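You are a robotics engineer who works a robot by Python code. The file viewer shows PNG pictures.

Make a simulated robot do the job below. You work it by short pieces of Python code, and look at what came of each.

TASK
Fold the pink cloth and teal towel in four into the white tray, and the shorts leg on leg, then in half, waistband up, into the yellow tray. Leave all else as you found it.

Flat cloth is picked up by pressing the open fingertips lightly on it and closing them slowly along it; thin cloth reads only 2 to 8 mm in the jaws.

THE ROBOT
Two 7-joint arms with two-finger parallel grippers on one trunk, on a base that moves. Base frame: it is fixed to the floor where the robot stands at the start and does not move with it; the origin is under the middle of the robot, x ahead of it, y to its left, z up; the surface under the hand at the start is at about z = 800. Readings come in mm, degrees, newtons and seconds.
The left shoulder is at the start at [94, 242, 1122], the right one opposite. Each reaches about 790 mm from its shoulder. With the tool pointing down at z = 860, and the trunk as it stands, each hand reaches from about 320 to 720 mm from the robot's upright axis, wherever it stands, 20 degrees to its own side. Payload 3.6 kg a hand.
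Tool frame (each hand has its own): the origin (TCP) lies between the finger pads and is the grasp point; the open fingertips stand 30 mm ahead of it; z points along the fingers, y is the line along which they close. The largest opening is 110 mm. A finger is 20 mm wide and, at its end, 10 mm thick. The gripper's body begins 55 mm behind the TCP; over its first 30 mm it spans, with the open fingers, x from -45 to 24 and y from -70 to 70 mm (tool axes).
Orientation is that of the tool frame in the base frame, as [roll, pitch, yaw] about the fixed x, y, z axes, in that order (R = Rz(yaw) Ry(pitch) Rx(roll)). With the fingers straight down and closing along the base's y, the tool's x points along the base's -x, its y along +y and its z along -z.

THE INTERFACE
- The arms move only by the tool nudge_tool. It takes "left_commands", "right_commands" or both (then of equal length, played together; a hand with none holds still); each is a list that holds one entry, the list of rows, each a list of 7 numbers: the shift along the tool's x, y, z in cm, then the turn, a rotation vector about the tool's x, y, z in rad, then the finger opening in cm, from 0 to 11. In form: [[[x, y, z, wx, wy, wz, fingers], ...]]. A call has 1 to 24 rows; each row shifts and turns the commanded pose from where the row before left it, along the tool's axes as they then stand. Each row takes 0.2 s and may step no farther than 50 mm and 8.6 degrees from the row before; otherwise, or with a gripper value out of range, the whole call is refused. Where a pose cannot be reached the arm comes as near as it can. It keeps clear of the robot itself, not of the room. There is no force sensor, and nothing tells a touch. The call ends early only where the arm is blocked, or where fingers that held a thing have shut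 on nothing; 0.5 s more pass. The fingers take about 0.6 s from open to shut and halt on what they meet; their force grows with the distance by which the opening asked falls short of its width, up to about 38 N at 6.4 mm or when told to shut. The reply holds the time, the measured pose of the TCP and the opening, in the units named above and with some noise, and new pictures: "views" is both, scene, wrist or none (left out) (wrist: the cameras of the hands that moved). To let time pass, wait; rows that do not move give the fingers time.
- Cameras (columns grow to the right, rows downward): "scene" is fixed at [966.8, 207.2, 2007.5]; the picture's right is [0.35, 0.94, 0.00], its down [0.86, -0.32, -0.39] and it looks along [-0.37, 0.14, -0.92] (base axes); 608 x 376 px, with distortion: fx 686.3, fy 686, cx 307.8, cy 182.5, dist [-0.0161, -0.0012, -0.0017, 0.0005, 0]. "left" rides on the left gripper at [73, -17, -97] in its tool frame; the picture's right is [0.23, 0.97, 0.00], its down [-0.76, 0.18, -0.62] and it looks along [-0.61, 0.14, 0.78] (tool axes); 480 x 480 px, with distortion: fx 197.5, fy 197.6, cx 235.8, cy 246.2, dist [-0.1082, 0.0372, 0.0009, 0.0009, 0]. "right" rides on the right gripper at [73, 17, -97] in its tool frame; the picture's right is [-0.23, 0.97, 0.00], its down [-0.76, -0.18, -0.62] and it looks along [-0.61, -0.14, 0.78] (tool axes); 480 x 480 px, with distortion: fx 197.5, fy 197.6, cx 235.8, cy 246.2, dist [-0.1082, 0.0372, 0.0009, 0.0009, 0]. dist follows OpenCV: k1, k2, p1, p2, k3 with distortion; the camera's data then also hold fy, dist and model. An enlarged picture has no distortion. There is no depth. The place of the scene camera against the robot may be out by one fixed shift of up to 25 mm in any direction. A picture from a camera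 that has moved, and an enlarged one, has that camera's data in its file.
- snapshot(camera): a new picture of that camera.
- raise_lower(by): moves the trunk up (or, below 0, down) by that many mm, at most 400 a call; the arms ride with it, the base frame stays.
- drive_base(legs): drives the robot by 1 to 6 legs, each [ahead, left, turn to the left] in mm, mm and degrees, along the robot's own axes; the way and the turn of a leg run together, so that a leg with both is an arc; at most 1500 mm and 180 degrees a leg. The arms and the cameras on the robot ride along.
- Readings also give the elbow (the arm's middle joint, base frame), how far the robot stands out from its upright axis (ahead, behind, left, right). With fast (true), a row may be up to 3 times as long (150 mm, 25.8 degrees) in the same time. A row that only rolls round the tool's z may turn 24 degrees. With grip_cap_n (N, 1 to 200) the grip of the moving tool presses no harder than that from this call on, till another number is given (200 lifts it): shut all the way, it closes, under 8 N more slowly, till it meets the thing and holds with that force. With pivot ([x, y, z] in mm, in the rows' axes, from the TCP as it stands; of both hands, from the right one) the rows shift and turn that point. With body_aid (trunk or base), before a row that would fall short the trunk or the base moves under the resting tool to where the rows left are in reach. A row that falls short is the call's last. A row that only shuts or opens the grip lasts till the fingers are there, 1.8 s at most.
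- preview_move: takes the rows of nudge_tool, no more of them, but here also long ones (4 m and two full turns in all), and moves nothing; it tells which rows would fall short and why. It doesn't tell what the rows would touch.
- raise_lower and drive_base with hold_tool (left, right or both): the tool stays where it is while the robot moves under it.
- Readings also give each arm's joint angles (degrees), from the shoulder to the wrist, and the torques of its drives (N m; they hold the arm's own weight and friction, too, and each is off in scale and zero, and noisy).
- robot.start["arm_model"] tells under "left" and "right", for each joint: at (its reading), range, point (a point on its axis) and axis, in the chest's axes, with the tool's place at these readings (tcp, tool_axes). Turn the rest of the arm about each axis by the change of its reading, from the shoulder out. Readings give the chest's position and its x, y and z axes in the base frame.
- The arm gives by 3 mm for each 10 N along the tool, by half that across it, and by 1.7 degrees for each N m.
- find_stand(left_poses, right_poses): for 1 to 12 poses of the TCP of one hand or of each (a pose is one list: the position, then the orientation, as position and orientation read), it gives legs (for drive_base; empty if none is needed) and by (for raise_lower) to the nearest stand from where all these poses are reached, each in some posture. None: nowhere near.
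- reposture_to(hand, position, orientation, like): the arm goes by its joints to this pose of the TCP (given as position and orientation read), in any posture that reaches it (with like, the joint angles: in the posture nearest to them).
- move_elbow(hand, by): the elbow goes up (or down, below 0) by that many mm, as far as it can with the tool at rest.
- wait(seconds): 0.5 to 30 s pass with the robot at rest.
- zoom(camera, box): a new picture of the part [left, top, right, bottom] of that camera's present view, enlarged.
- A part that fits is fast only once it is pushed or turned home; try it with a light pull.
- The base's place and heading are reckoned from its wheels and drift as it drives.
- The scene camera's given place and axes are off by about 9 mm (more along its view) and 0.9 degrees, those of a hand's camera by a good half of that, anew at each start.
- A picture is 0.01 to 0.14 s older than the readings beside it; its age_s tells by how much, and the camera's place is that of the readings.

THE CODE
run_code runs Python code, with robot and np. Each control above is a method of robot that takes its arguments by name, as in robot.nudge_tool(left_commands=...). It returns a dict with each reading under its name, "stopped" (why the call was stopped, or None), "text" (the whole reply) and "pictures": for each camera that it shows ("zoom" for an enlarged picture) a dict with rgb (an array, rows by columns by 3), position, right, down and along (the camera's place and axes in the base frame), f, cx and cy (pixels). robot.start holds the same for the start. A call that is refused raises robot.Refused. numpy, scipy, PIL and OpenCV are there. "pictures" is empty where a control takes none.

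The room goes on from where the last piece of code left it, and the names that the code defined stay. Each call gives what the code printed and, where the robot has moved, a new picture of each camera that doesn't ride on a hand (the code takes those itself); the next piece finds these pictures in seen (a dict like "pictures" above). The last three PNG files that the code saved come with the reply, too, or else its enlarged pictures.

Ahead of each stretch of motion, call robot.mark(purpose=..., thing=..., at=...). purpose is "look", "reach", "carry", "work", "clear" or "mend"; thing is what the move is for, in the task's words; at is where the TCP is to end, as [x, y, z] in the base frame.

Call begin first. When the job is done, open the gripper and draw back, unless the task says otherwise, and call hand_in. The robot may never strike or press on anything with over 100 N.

Request:
begin()

```text
The code runs in /workdir/runs/start0.
time: 0.0
left_position: [312.2, 453.8, 1056.6]
left_orientation: [-179.8, -0.5, -179.9]
left_gripper_width: 109.8
left_joint angles: [103.5, -12.4, 64.9, 124.9, 18.0, 141.5, 9.2]
left_joint torques: [12.6, 0.74, -7.93, -1.21, 0.14, -0.03, -0.06]
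left_elbow: [403.8, 200.0, 1142.0]
right_position: [345.8, 54.6, 1047.2]
right_orientation: [-179.8, 0.0, 179.6]
right_gripper_width: 109.8
right_joint angles: [120.3, 3.2, -84.3, 106.7, -106.7, 111.2, -111.2]
right_joint torques: [17.93, 1.41, 4.84, -2.47, -0.14, -0.15, -0.08]
right_elbow: [390.8, -230.0, 1223.0]
trunk travel left (down, up): [-239.0, 524.0]
robot x, y, heading: [0.5, -1.0, -0.1]
stands out: [470.0, 270.0, 520.0, 300.0]
chest position: [75.5, 0.0, 1125.6]
chest axes: [[0.9781, 0.0, -0.2082], [0.0, 1.0, -0.0001], [0.2082, 0.0001, 0.9781]]
at 0 s; pictures: scene
```

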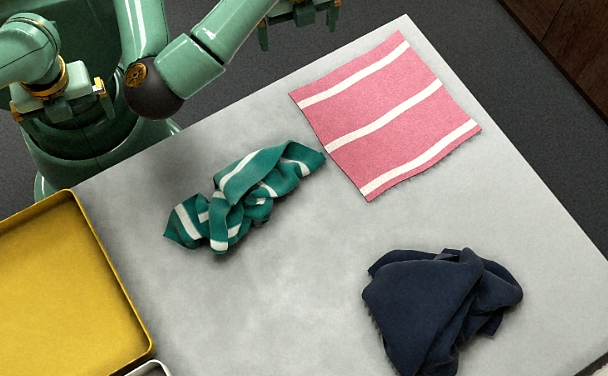

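```python
import numpy as np, cv2, json
from PIL import Image
print(robot.start.keys())
for k,v in robot.start.items():
    if k not in('pictures','text'): print(k, v)
def save(p,name,s=1):
    im=Image.fromarray(p['rgb'])
    if s!=1: im=im.resize((int(im.width*s),int(im.height*s)),Image.LANCZOS)
    im.save(name)
sc=robot.snapshot(camera='scene')['pictures']['scene']
print({k:v for k,v in sc.items() if k!='rgb'})
save(sc,'scene.png',2.5)
l=robot.snapshot(camera='left')['pictures']['left']; save(l,'left.png',2)
r=robot.snapshot(camera='right')['pictures']['right']; save(r,'right.png',2)
print({k:v for k,v in l.items() if k!='rgb'})
```

```text
dict_keys(['stopped', 'text', 'time', 'left_position', 'left_orientation', 'left_gripper_width', 'left_joint angles', 'left_joint torques', 'left_elbow', 'right_position', 'right_orientation', 'right_gripper_width', 'right_joint angles', 'right_joint torques', 'right_elbow', 'trunk travel left (down, up)', 'robot x, y, heading', 'stands out', 'chest position', 'chest axes', 'pictures', 'arm_model'])
stopped None
time 0.0
left_position [312.2, 453.8, 1056.6]
left_orientation [-179.8, -0.5, -179.9]
left_gripper_width 109.8
left_joint angles [103.5, -12.4, 64.9, 124.9, 18.0, 141.5, 9.2]
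left_joint torques [12.6, 0.74, -7.93, -1.21, 0.14, -0.03, -0.06]
left_elbow [403.8, 200.0, 1142.0]
right_position [345.8, 54.6, 1047.2]
right_orientation [-179.8, 0.0, 179.6]
right_gripper_width 109.8
right_joint angles [120.3, 3.2, -84.3, 106.7, -106.7, 111.2, -111.2]
right_joint torques [17.93, 1.41, 4.84, -2.47, -0.14, -0.15, -0.08]
right_elbow [390.8, -230.0, 1223.0]
trunk travel left (down, up) [-239.0, 524.0]
robot x, y, heading [0.5, -1.0, -0.1]
stands out [470.0, 270.0, 520.0, 300.0]
chest position [75.5, 0.0, 1125.6]
chest axes [[0.9781, 0.0, -0.2082], [0.0, 1.0, -0.0001], [0.2082, 0.0001, 0.9781]]
arm_model {'left': {'at': [103.47, -12.43, 64.93, 124.93, 17.98, 141.49, 9.2], 'range': [[-66.0, 170.0], [-23.0, 147.0], [-147.0, 147.0], [2.0, 144.0], [-164.0, 164.0], [-164.0, 164.0], [-172.0, 172.0]], 'point': [[19.3, 173.5, 0.2], [19.3, 241.6, 0.2], [108.2, 221.4, 21.5], [318.2, 200.2, 84.7], [299.1, 288.0, 120.3], [207.2, 454.2, 168.3], [218.2, 454.0, 114.4]], 'axis': [[0.0, -1.0, -0.0001], [-0.2336, -0.0001, 0.9723], [-0.9495, 0.2153, -0.2281], [-0.3003, -0.4139, 0.8594], [0.4694, -0.8484, -0.2446], [-0.2345, -0.8535, 0.4654], [-0.2006, 0.0033, 0.9797]], 'slides': [False, False, False, False, False, False, False], 'tcp': [245.3, 453.5, -17.9], 'tool_axes': [[-0.9797, -0.0024, -0.2005], [-0.0017, 1.0, -0.0037], [0.2006, -0.0033, -0.9797]]}, 'right': {'at': [120.29, 3.23, -84.26, 106.7, -106.74, 111.2, -111.16], 'range': [[-66.0, 170.0], [-23.0, 147.0], [-147.0, 147.0], [2.0, 144.0], [-164.0, 164.0], [-164.0, 164.0], [-172.0, 172.0]], 'point': [[19.3, -173.8, 0.1], [19.3, -241.9, 0.1], [100.0, -247.1, 47.3], [288.1, -230.5, 160.7], [289.2, -134.6, 172.5], [240.3, 55.0, 165.7], [251.8, 54.8, 111.9]], 'axis': [[0.0, -1.0, -0.0001], [0.5048, 0.0001, -0.8632], [0.8619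, -0.0564, 0.504], [-0.5072, -0.0999, 0.856], [-0.2496, 0.9677, -0.0349], [-0.6824, 0.3171, -0.6587], [0.2094, -0.003, -0.9778]], 'slides': [False, False, False, False, False, False, False], 'tcp': [280.1, 54.4, -20.1], 'tool_axes': [[-0.9778, 0.0075, -0.2095], [0.008, 1.0, -0.0014], [0.2094, -0.003, -0.9778]]}}
{'position': array([ 966.8,  207.2, 2007.5]), 'right': array([0.3506, 0.9365, 0.    ]), 'down': array([ 0.8609, -0.3222, -0.3938]), 'along': array([-0.3688,  0.138 , -0.9192]), 'f': 686.3, 'cx': 307.8, 'cy': 182.5, 'fy': 686.0, 'dist': array([-0.0161, -0.0012, -0.0017,  0.0005,  0.    ]), 'model': 'radial', 'age_s': 0.127}
{'position': array([ 240.2,  436.8, 1154.1]), 'right': array([-0.2308,  0.973 , -0.0023]), 'down': array([0.7665, 0.1832, 0.6155]), 'along': array([ 0.5994,  0.1402, -0.7881]), 'f': 197.5, 'cx': 235.8, 'cy': 246.2, 'fy': 197.6, 'dist': array([-0.1082,  0.0372,  0.0009,  0.0009,  0.    ]), 'model': 'radial', 'age_s': 0.094}
at 0 s; pictures: scene.png, left.png, right.png
```

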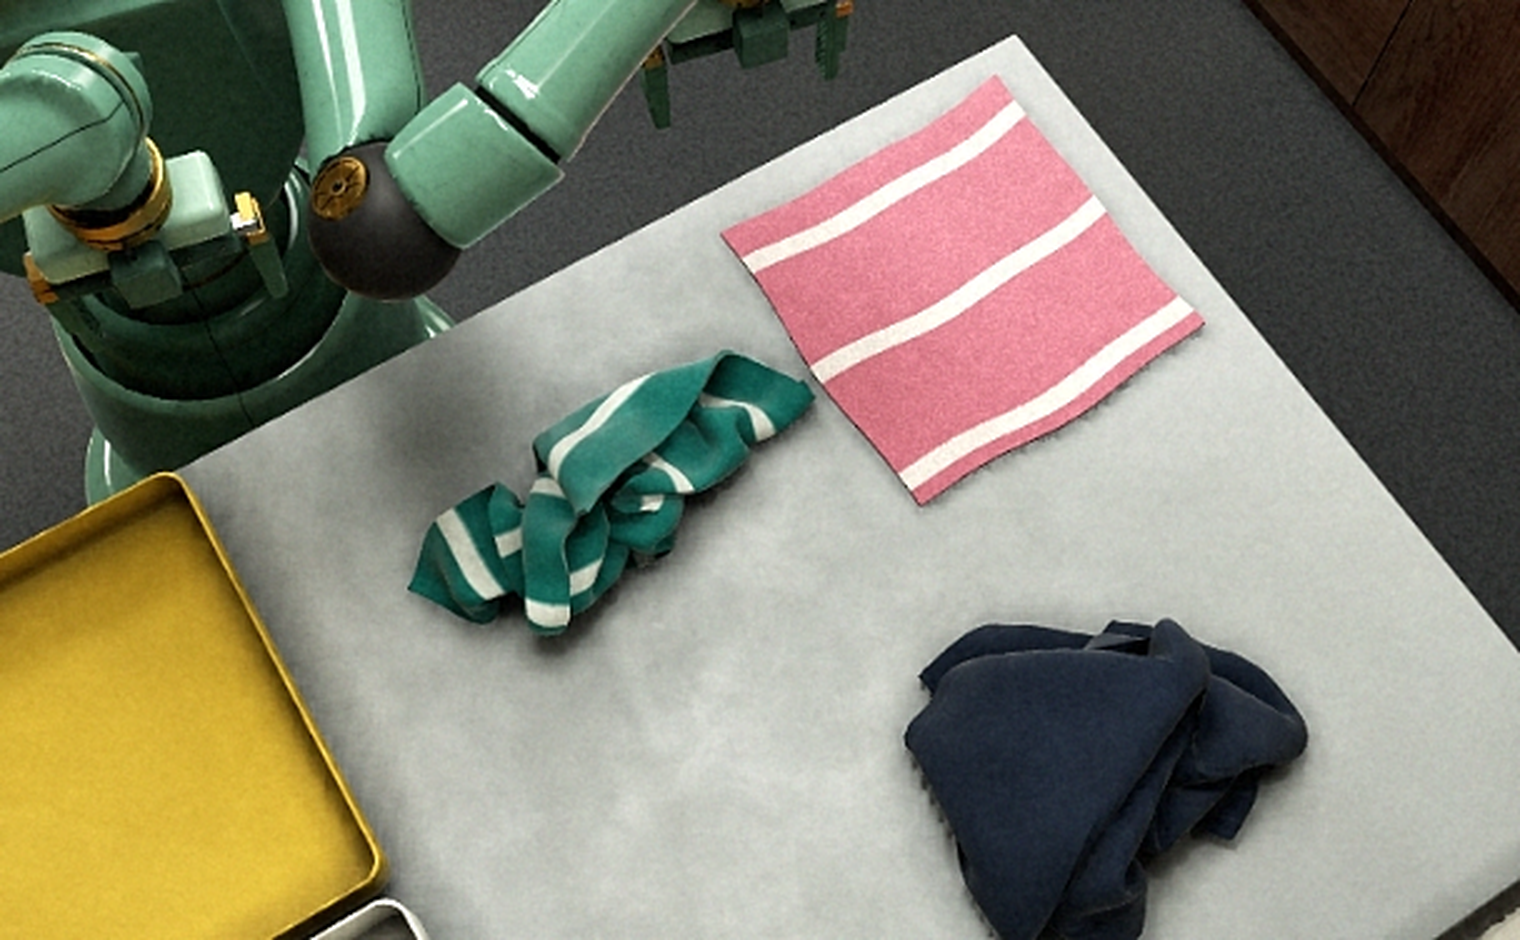

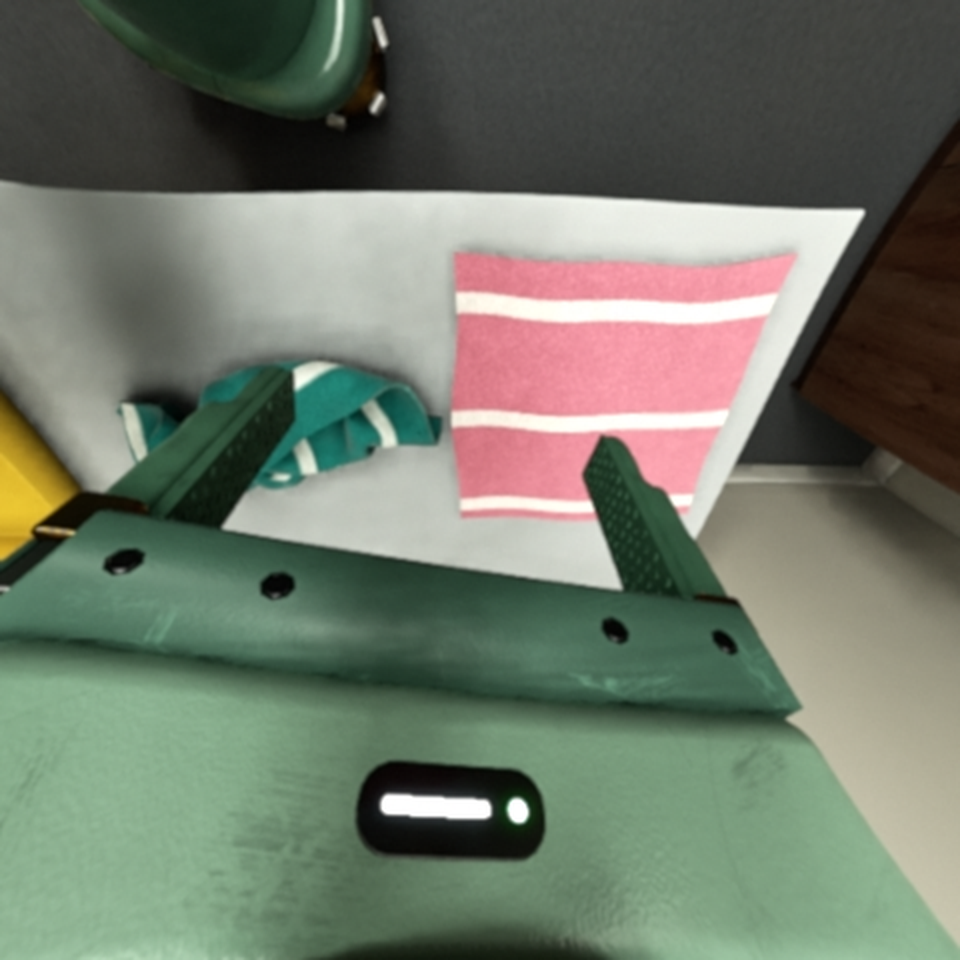

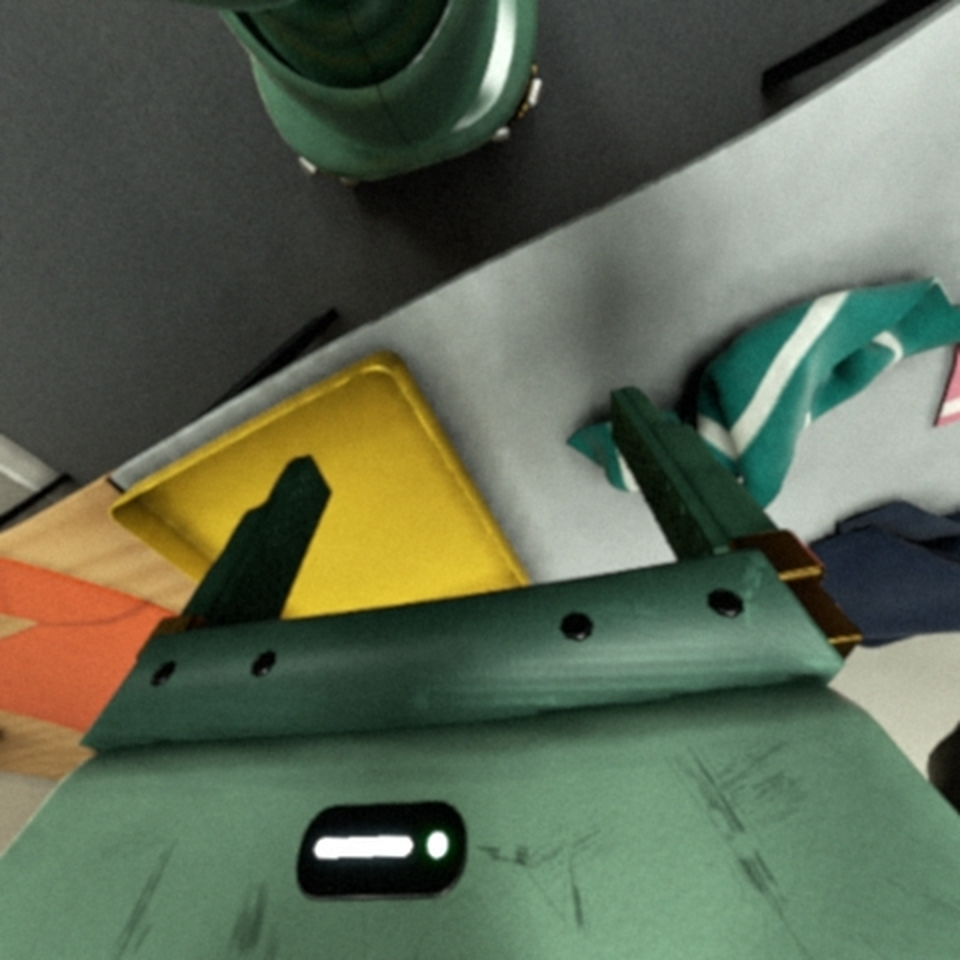

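```python
from scipy.spatial.transform import Rotation as Rot
from PIL import ImageDraw
def Kd(p):
    K=np.array([[p['f'],0,p['cx']],[0,p.get('fy',p['f']),p['cy']],[0,0,1.]])
    d=np.array(p['dist'],float) if p.get('dist') is not None else np.zeros(5)
    return K,d
def Rc(p):
    return np.array([p['right'],p['down'],p['along']],float)
def ray(p,uv):
    K,d=Kd(p)
    n=cv2.undistortPointsIter(np.array(uv,float).reshape(-1,1,2),K,d,None,None,(3,100,1e-9)).reshape(-1,2)
    return np.c_[n,np.ones(len(n))]@Rc(p)
def px2w(p,uv,z=800):
    r=ray(p,uv); o=np.array(p['position'],float)
    return o+r*((z-o[2])/r[:,2])[:,None]
def w2px(p,P):
    K,d=Kd(p)
    c=(np.array(P,float).reshape(-1,3)-p['position'])@Rc(p).T
    x=c[:,0]/c[:,2];y=c[:,1]/c[:,2];r2=x*x+y*y
    k=1+d[0]*r2+d[1]*r2**2+d[4]*r2**3
    xd=x*k+2*d[2]*x*y+d[3]*(r2+2*x*x); yd=y*k+d[2]*(r2+2*y*y)+2*d[3]*x*y
    uv=np.c_[K[0,0]*xd+K[0,2],K[1,1]*yd+K[1,2]]
    uv[(c[:,2]<=0)|(r2>6)]=-1000
    return uv
def ortho(p,xr=(250,1100),yr=(-700,750),z=800,s=1.0,name=None,grid=100,pts=None):
    # top view: up=+x, left=+y
    xs=np.arange(xr[1],xr[0],-1/s); ys=np.arange(yr[1],yr[0],-1/s)
    X,Y=np.meshgrid(xs,ys,indexing='ij')
    uv=w2px(p,np.c_[X.ravel(),Y.ravel(),np.full(X.size,z)]).astype(np.float32)
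    im=cv2.remap(p['rgb'],uv[:,0].reshape(X.shape),uv[:,1].reshape(X.shape),cv2.INTER_CUBIC)
    if name:
        I=Image.fromarray(im); D=ImageDraw.Draw(I,'RGBA')
        if grid:
            for x in range(int(np.ceil(xr[0]/grid))*grid,int(xr[1]),grid):
                v=(xr[1]-x)*s; D.line([(0,v),(I.width,v)],fill=(0,255,255,80)); D.text((2,v+1),str(x),fill=(255,255,0,255))
            for y in range(int(np.ceil(yr[0]/grid))*grid,int(yr[1]),grid):
                u=(yr[1]-y)*s; D.line([(u,0),(u,I.height)],fill=(0,255,255,80)); D.text((u+2,2),str(y),fill=(255,255,0,255))
        if pts is not None:
            for q in pts:
                u=(yr[1]-q[1])*s; v=(xr[1]-q[0])*s; D.ellipse([u-3,v-3,u+3,v+3],outline=(255,0,0,255))
        I.save(name)
    return im
ortho(sc,name='o_s.png');ortho(l,xr=(100,1100),name='o_l.png');ortho(r,xr=(100,1100),name='o_r.png')
print(px2w(sc,np.array([[995,75],[722,235],[922,505],[1204,322],[1016,36],[170,472],[385,885]])/2.5-0.3))
print(px2w(l,np.array([[795,254],[455,252],[461,517],[864,210]])/2-0.25))
```

```text
[[219.55052304 689.91782079 800.        ]
 [285.25177247 420.47235319 800.        ]
 [559.62640896 482.14771801 800.        ]
 [493.94237826 751.25660524 800.        ]
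 [188.95945607 722.78691967 800.        ]
 [333.37740491 -45.8379376  800.        ]
 [691.4174149   24.91375947 800.        ]]
[[208.47775895 697.82892695 800.        ]
 [277.28479037 430.71236091 800.        ]
 [548.13717367 495.31486089 800.        ]
 [172.56175398 727.26079773 800.        ]]
at 0 s; pictures: o_s.png, o_l.png, o_r.png
```

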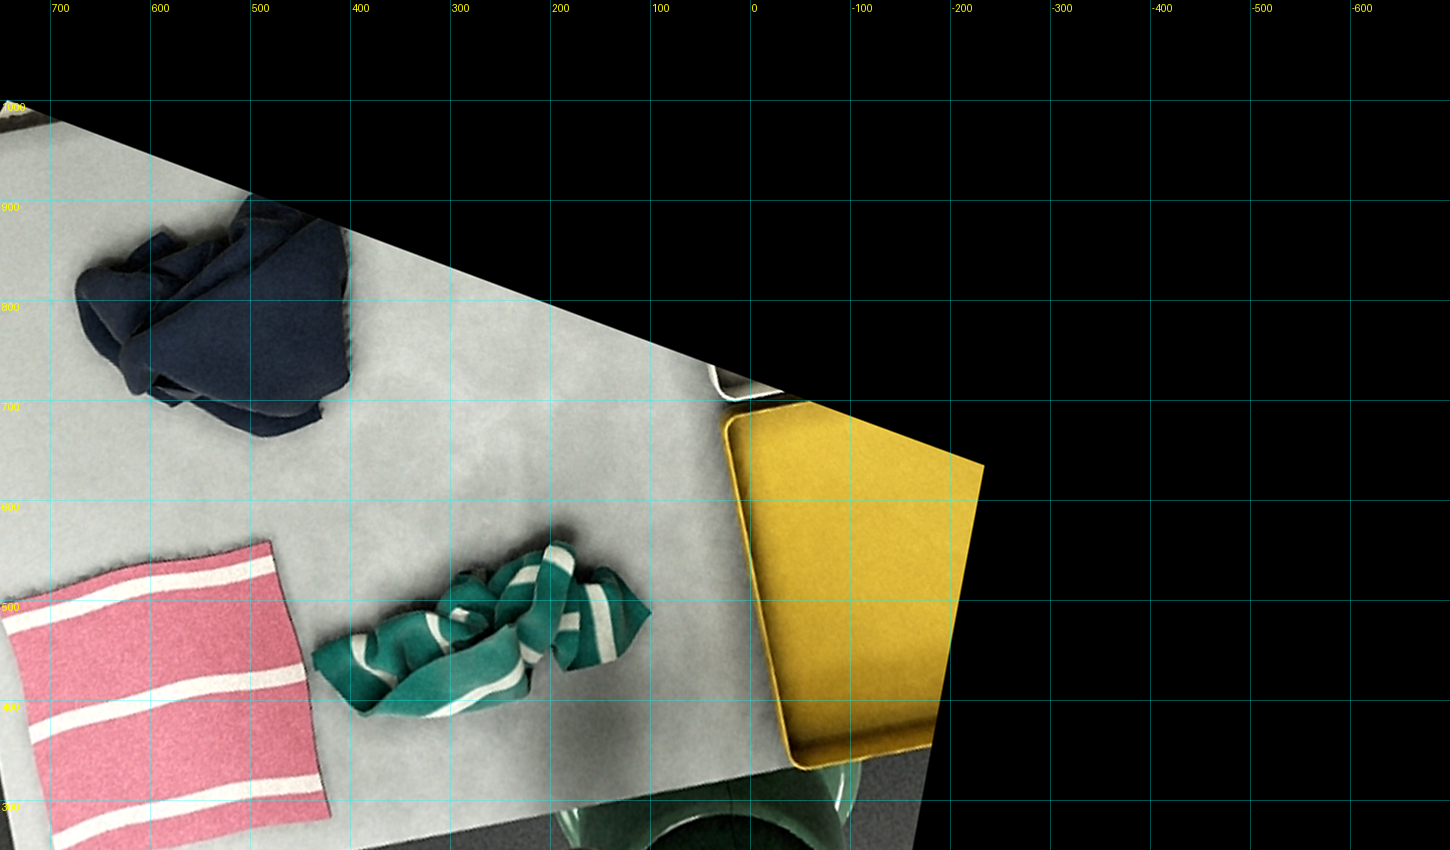

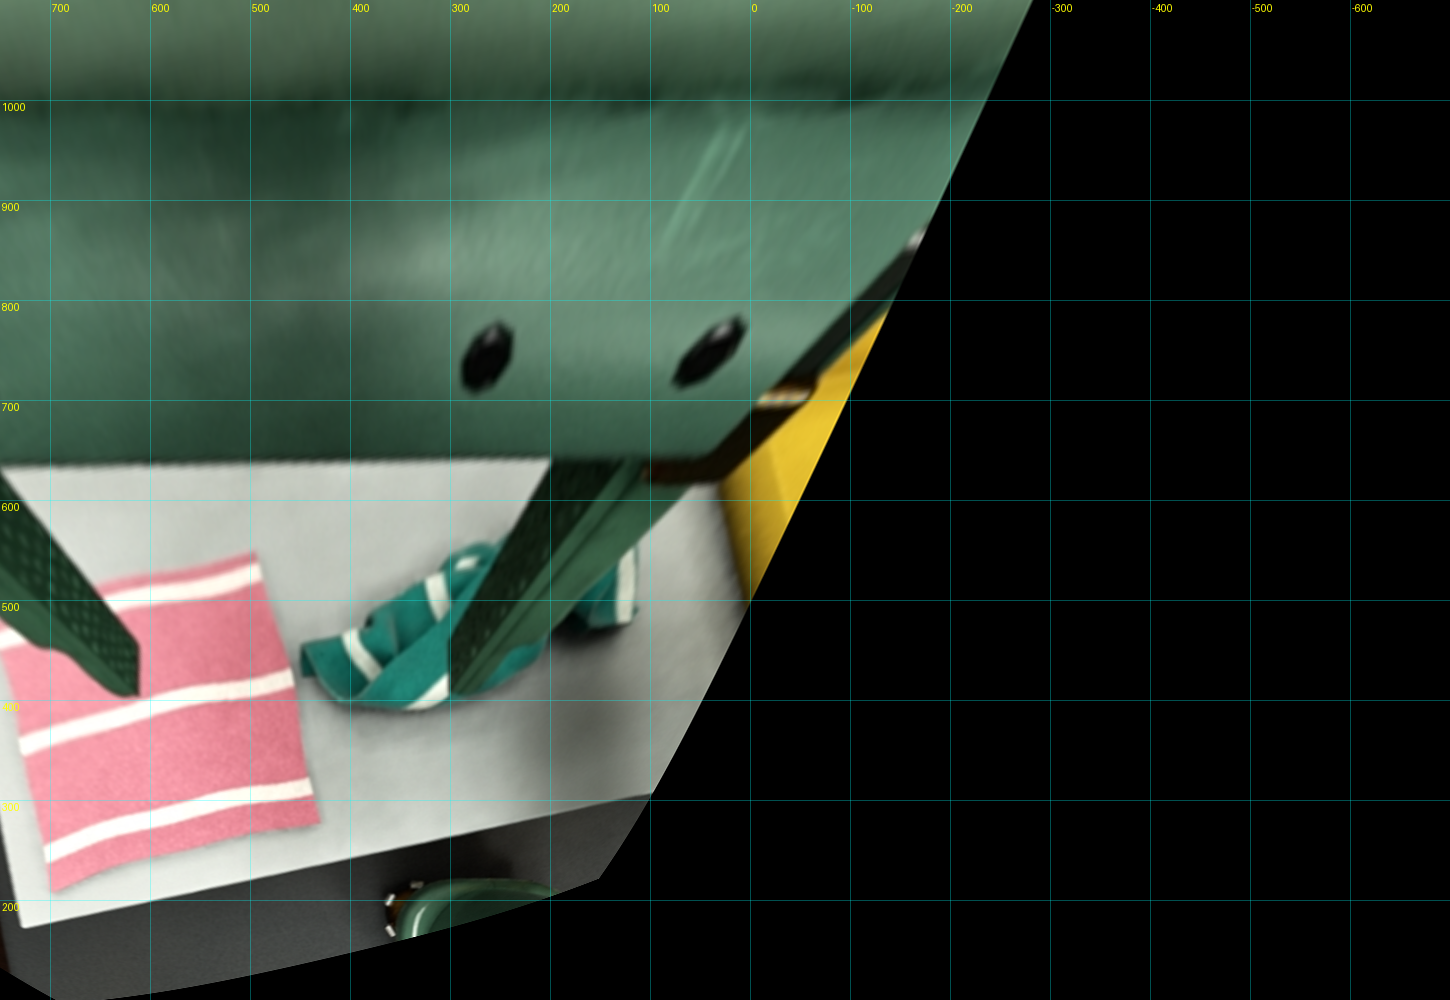

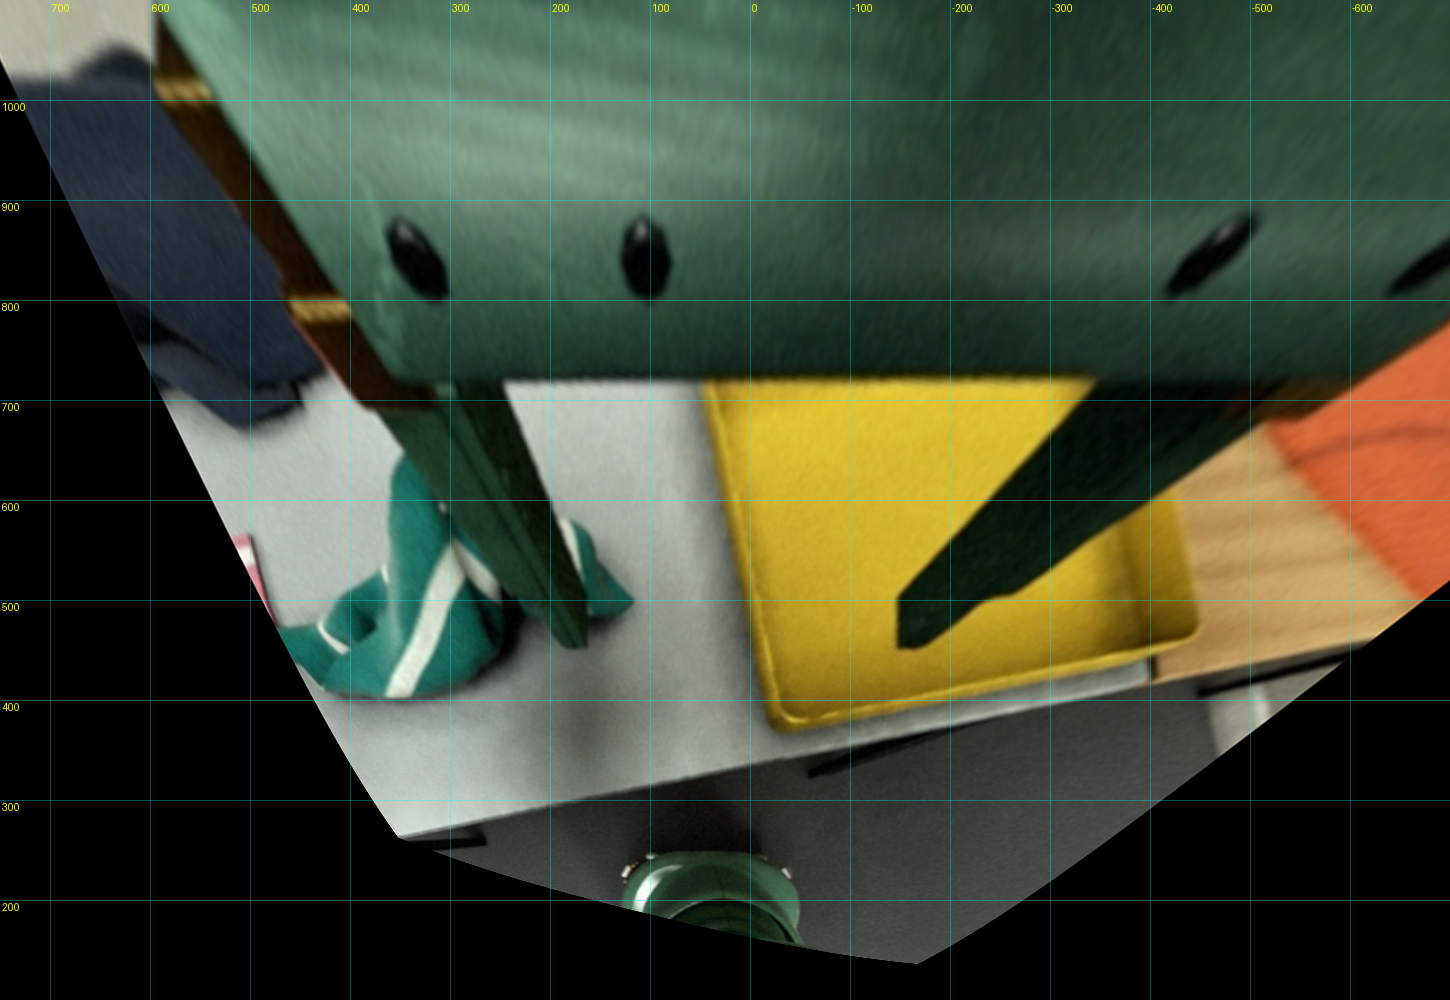

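```python
z1=robot.zoom(camera='scene',box=[150,120,340,270])['pictures']['zoom']
print(z1['rgb'].shape,{k:v for k,v in z1.items() if k!='rgb'})
save(z1,'z1.png',2)
z2=robot.zoom(camera='scene',box=[350,230,540,376])['pictures']['zoom']
def gam(p,name,g=0.5,s=2):
    a=(255*(p['rgb']/255.)**g).astype(np.uint8)
    Image.fromarray(a).resize((int(a.shape[1]*s),int(a.shape[0]*s)),Image.LANCZOS).save(name)
gam(z2,'z2.png')
z3=robot.zoom(camera='scene',box=[270,10,500,215])['pictures']['zoom']
save(z3,'z3.png',2)
```

```text
(378, 608, 3) {'position': array([ 966.8,  207.2, 2007.5]), 'right': array([0.3506, 0.9365, 0.    ]), 'down': array([ 0.8609, -0.3222, -0.3938]), 'along': array([-0.3688,  0.138 , -0.9192]), 'f': 1723.9, 'cx': 462.0, 'cy': 156.9, 'age_s': 0.127}
at 0 s; pictures: z1.png, z2.png, z3.png
```

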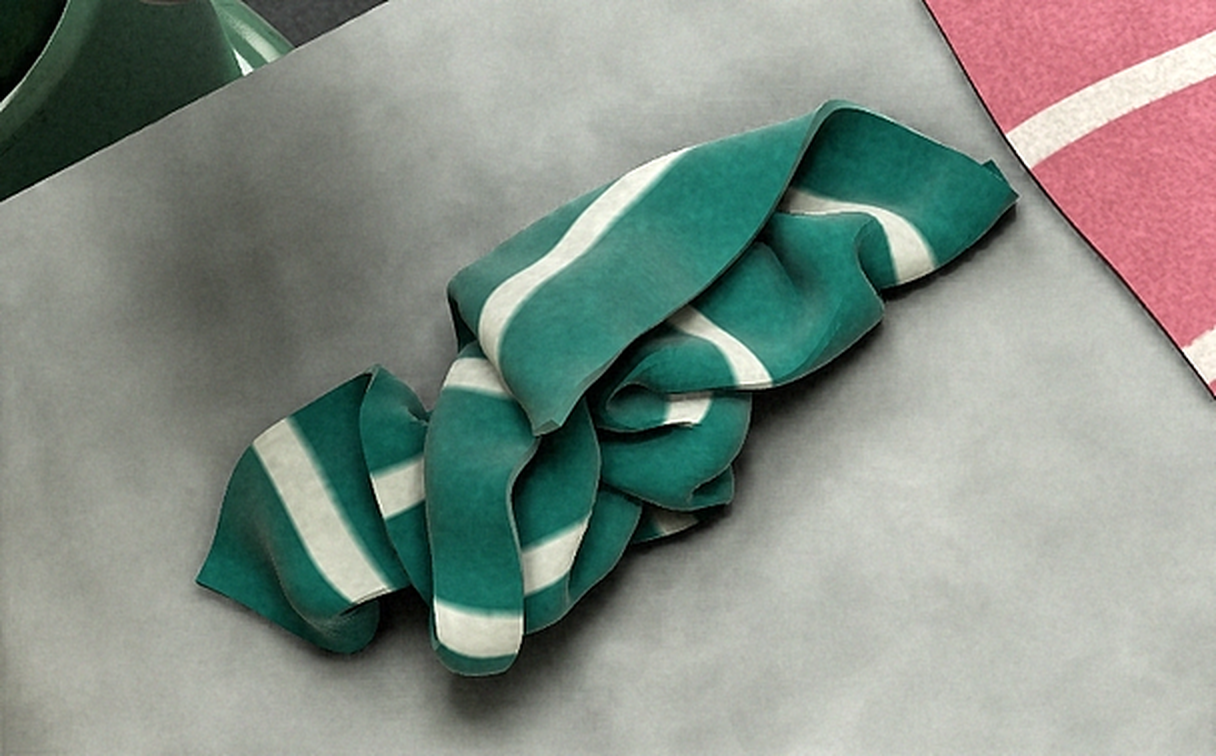

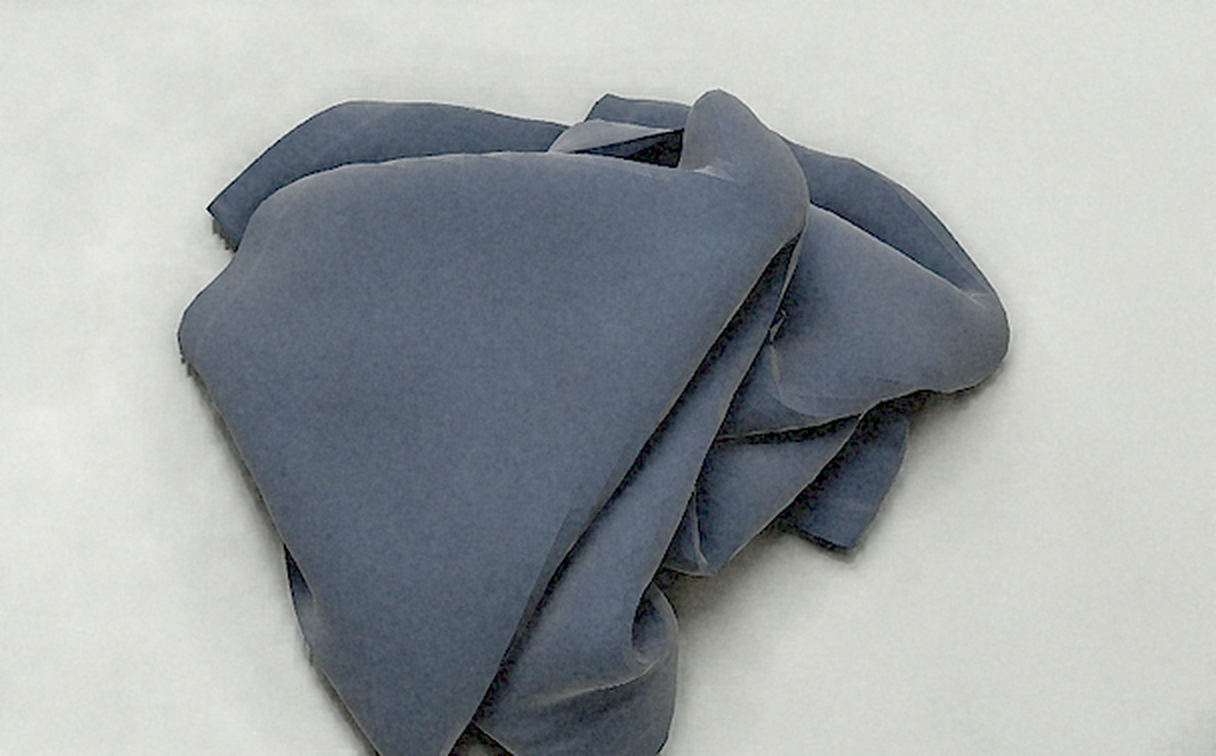

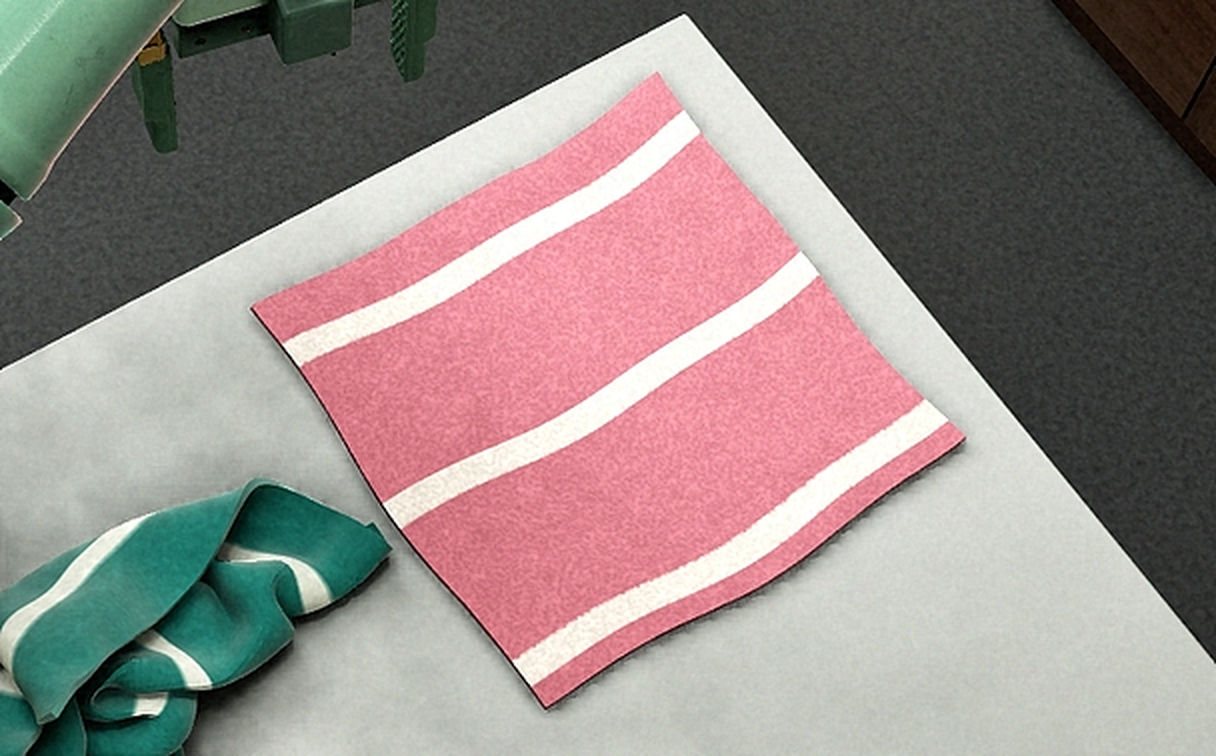

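```python
ortho(sc,xr=(-900,1100),yr=(-900,1800),z=0,s=0.5,name='o_s.png',grid=200)
ortho(l,xr=(-900,1100),yr=(-900,1800),z=0,s=0.5,name='o_l.png',grid=200)
ortho(r,xr=(-900,1100),yr=(-1500,1200),z=0,s=0.5,name='o_r.png',grid=200)
def tri(ps,uvs):
    A=np.zeros((3,3));b=np.zeros(3);L=[]
    for p,uv in zip(ps,uvs):
        d=ray(p,[uv])[0];d/=np.linalg.norm(d);M=np.eye(3)-np.outer(d,d);A+=M;b+=M@p['position'];L.append((M,p['position']))
    X=np.linalg.solve(A,b)
    return X,[np.linalg.norm(M@(X-o)) for M,o in L]
print(tri([l,r],[(461/2,517/2),(937/2,426/2)]))
print(tri([l,r],[(118/2,410/2),(567/2,440/2)]))
print(px2w(z3,np.array([[658,72],[250,305],[547,710],[965,438],[686,14]])/2-0.25))
print(px2w(z1,np.array([[197,581]])/2-0.25))
```

```text
(array([557.04875459, 496.78104768, 800.93040159]), [np.float64(6.848886623044291), np.float64(6.848886623044429)])
(array([490.09779211, 117.44026278, 804.99067179]), [np.float64(3.921477216112356), np.float64(3.9214772161123377)])
[[219.68352658 691.96761175 800.        ]
 [282.68593671 419.71295936 800.        ]
 [561.71706024 481.14448013 800.        ]
 [495.216961   752.09980056 800.        ]
 [188.13658274 723.41671446 800.        ]]
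[[488.47975643  99.72130567 800.        ]]
at 0 s; pictures: o_s.png, o_l.png, o_r.png
```

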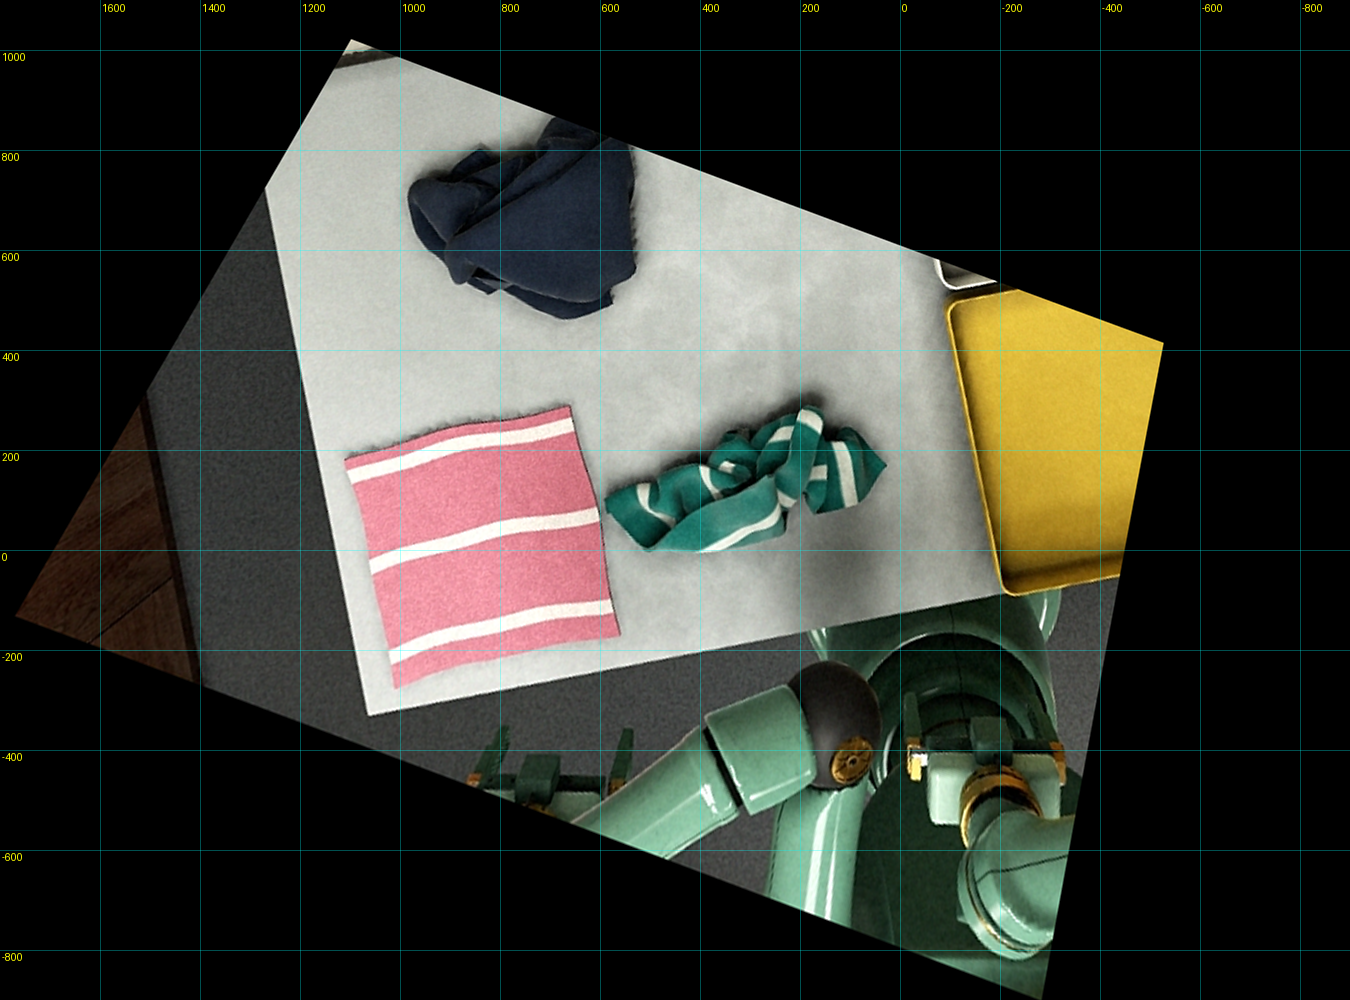

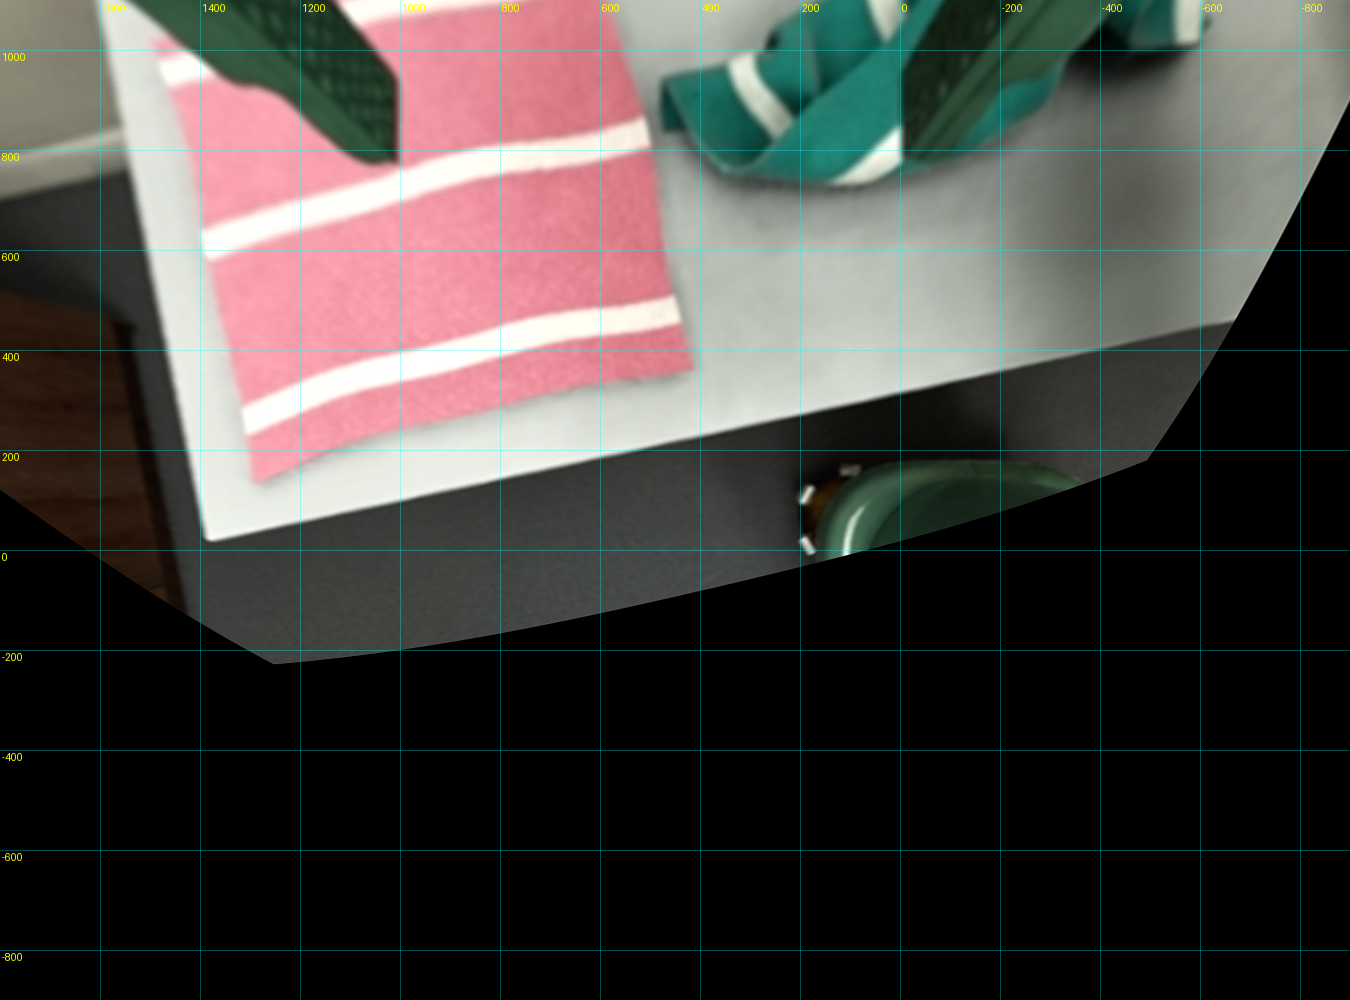

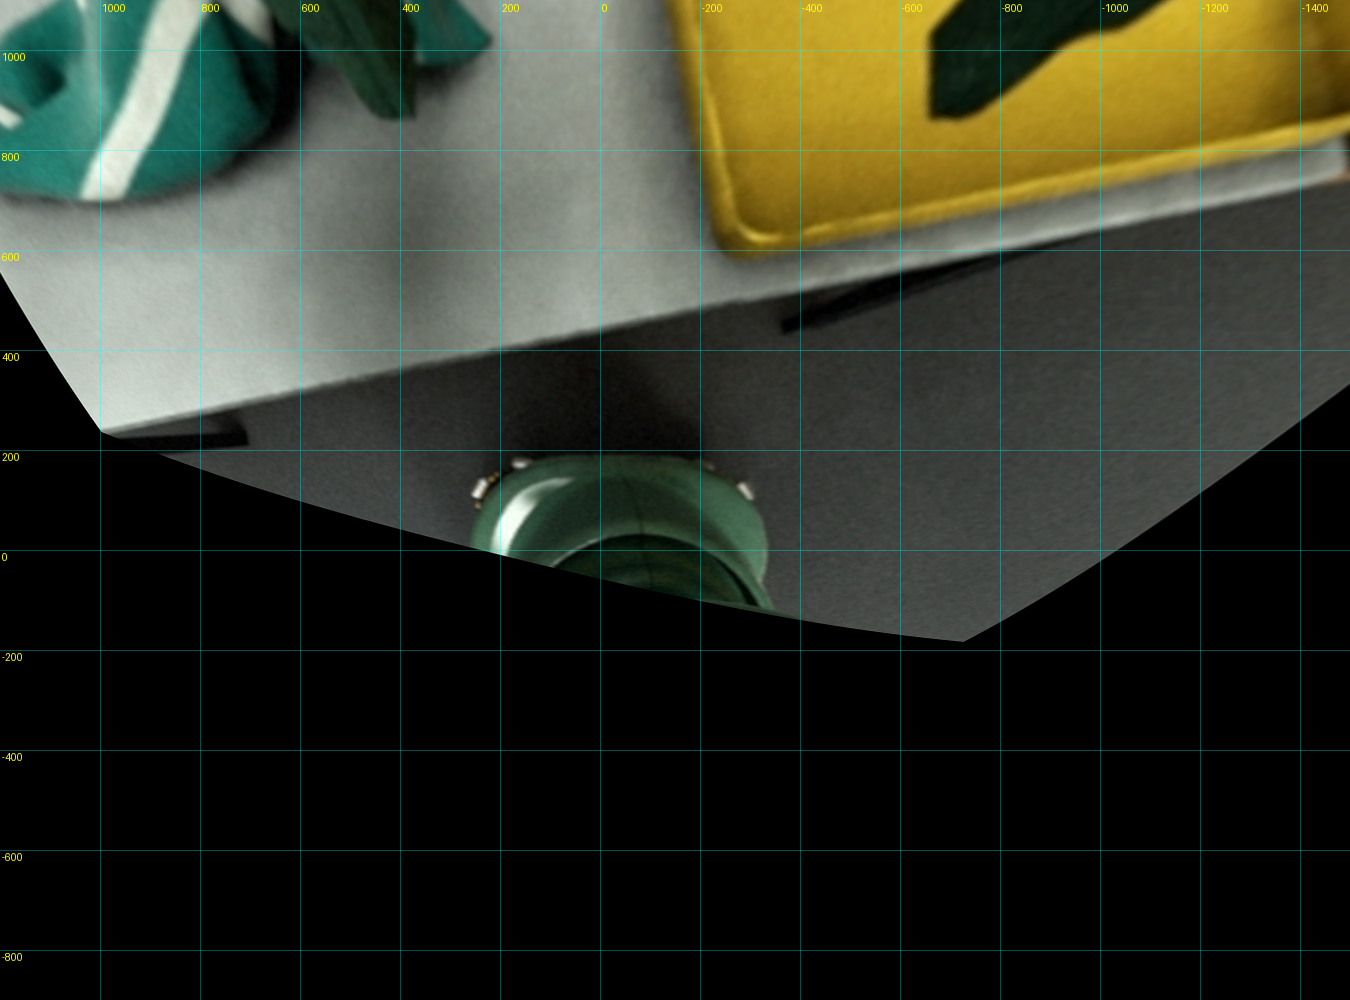

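```python
TH=np.radians(11.7)
RT=Rot.from_euler('z',TH).as_matrix()
def t2b(p): return RT@np.array(p,float)
def b2t(p): return np.array(p,float)@RT
def Rdown(yaw=0,tilt=0,tdir=0):
    """table-frame tool orientation. yaw: turn about vertical from default (closing along v). tilt: fingers lean toward horizontal direction tdir (deg)"""
    R0=Rot.from_euler('z',yaw,degrees=True).as_matrix()@np.diag([-1.,1,-1])
    d=np.array([np.cos(np.radians(tdir)),np.sin(np.radians(tdir)),0])
    ax=np.cross([0,0,-1.],d)
    return Rot.from_rotvec(ax*np.radians(tilt)).as_matrix()@R0
def pose6(p,R): return list(np.round(t2b(p),1))+list(np.round(Rot.from_matrix(RT@R).as_euler('xyz',degrees=True),1))
def tcam(p):
    q=dict(p)
    for k in('position','right','down','along'): q[k]=b2t(p[k])
    return q
print(b2t(px2w(z3,np.array([[658,72],[250,305],[547,710],[965,438],[686,14]])/2-0.25)).round())
print(b2t(px2w(l,np.array([[795,254],[455,252],[461,517],[864,210]])/2-0.25)).round())
for u in (750,800,850,900,950):
  for tilt in (0,45):
    res=robot.find_stand(right_poses=[[float(a) for a in pose6([u,-250,845],Rdown(0,tilt,0))]])
    print(u,tilt,{k:v for k,v in res.items() if k in('legs','by')}, res['text'][:200] if u==750 else '')
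```

```text
[[355. 633. 800.]
 [362. 354. 800.]
 [648. 357. 800.]
 [637. 636. 800.]
 [331. 670. 800.]]
[[346. 641. 800.]
 [359. 366. 800.]
 [637. 374. 800.]
 [316. 677. 800.]]
750 0 {'legs': [[75.0, 0.0, 0.0], [0.0, 0.0, 30.0]], 'by': -100.0} legs: [[75.0, 0.0, 0.0], [0.0, 0.0, 30.0]]
by: -100.0
750 45 {'legs': [[75.0, 0.0, 0.0]], 'by': -100.0} legs: [[75.0, 0.0, 0.0]]
by: -100.0
800 0 {'legs': [[150.0, 75.0, 0.0], [0.0, 0.0, 30.0]], 'by': 0.0} 
800 45 {'legs': [[150.0, 75.0, 0.0]], 'by': 0.0} 
850 0 {'legs': [[150.0, 0.0, 0.0], [0.0, 0.0, 60.0]], 'by': 0.0} 
850 45 {'legs': [[150.0, 0.0, 0.0], [0.0, 0.0, 15.0]], 'by': 0.0} 
900 0 {'legs': [[225.0, -150.0, 0.0], [0.0, 0.0, 90.0]], 'by': 0.0} 
900 45 {'legs': [[150.0, 0.0, 0.0], [0.0, 0.0, 30.0]], 'by': 0.0} 
950 0 {'legs': [[225.0, -150.0, 0.0], [0.0, 0.0, 90.0]], 'by': 0.0} 
950 45 {'legs': [[150.0, 0.0, 0.0], [0.0, 0.0, 60.0]], 'by': 0.0}
at 0 s; pictures: scene
```

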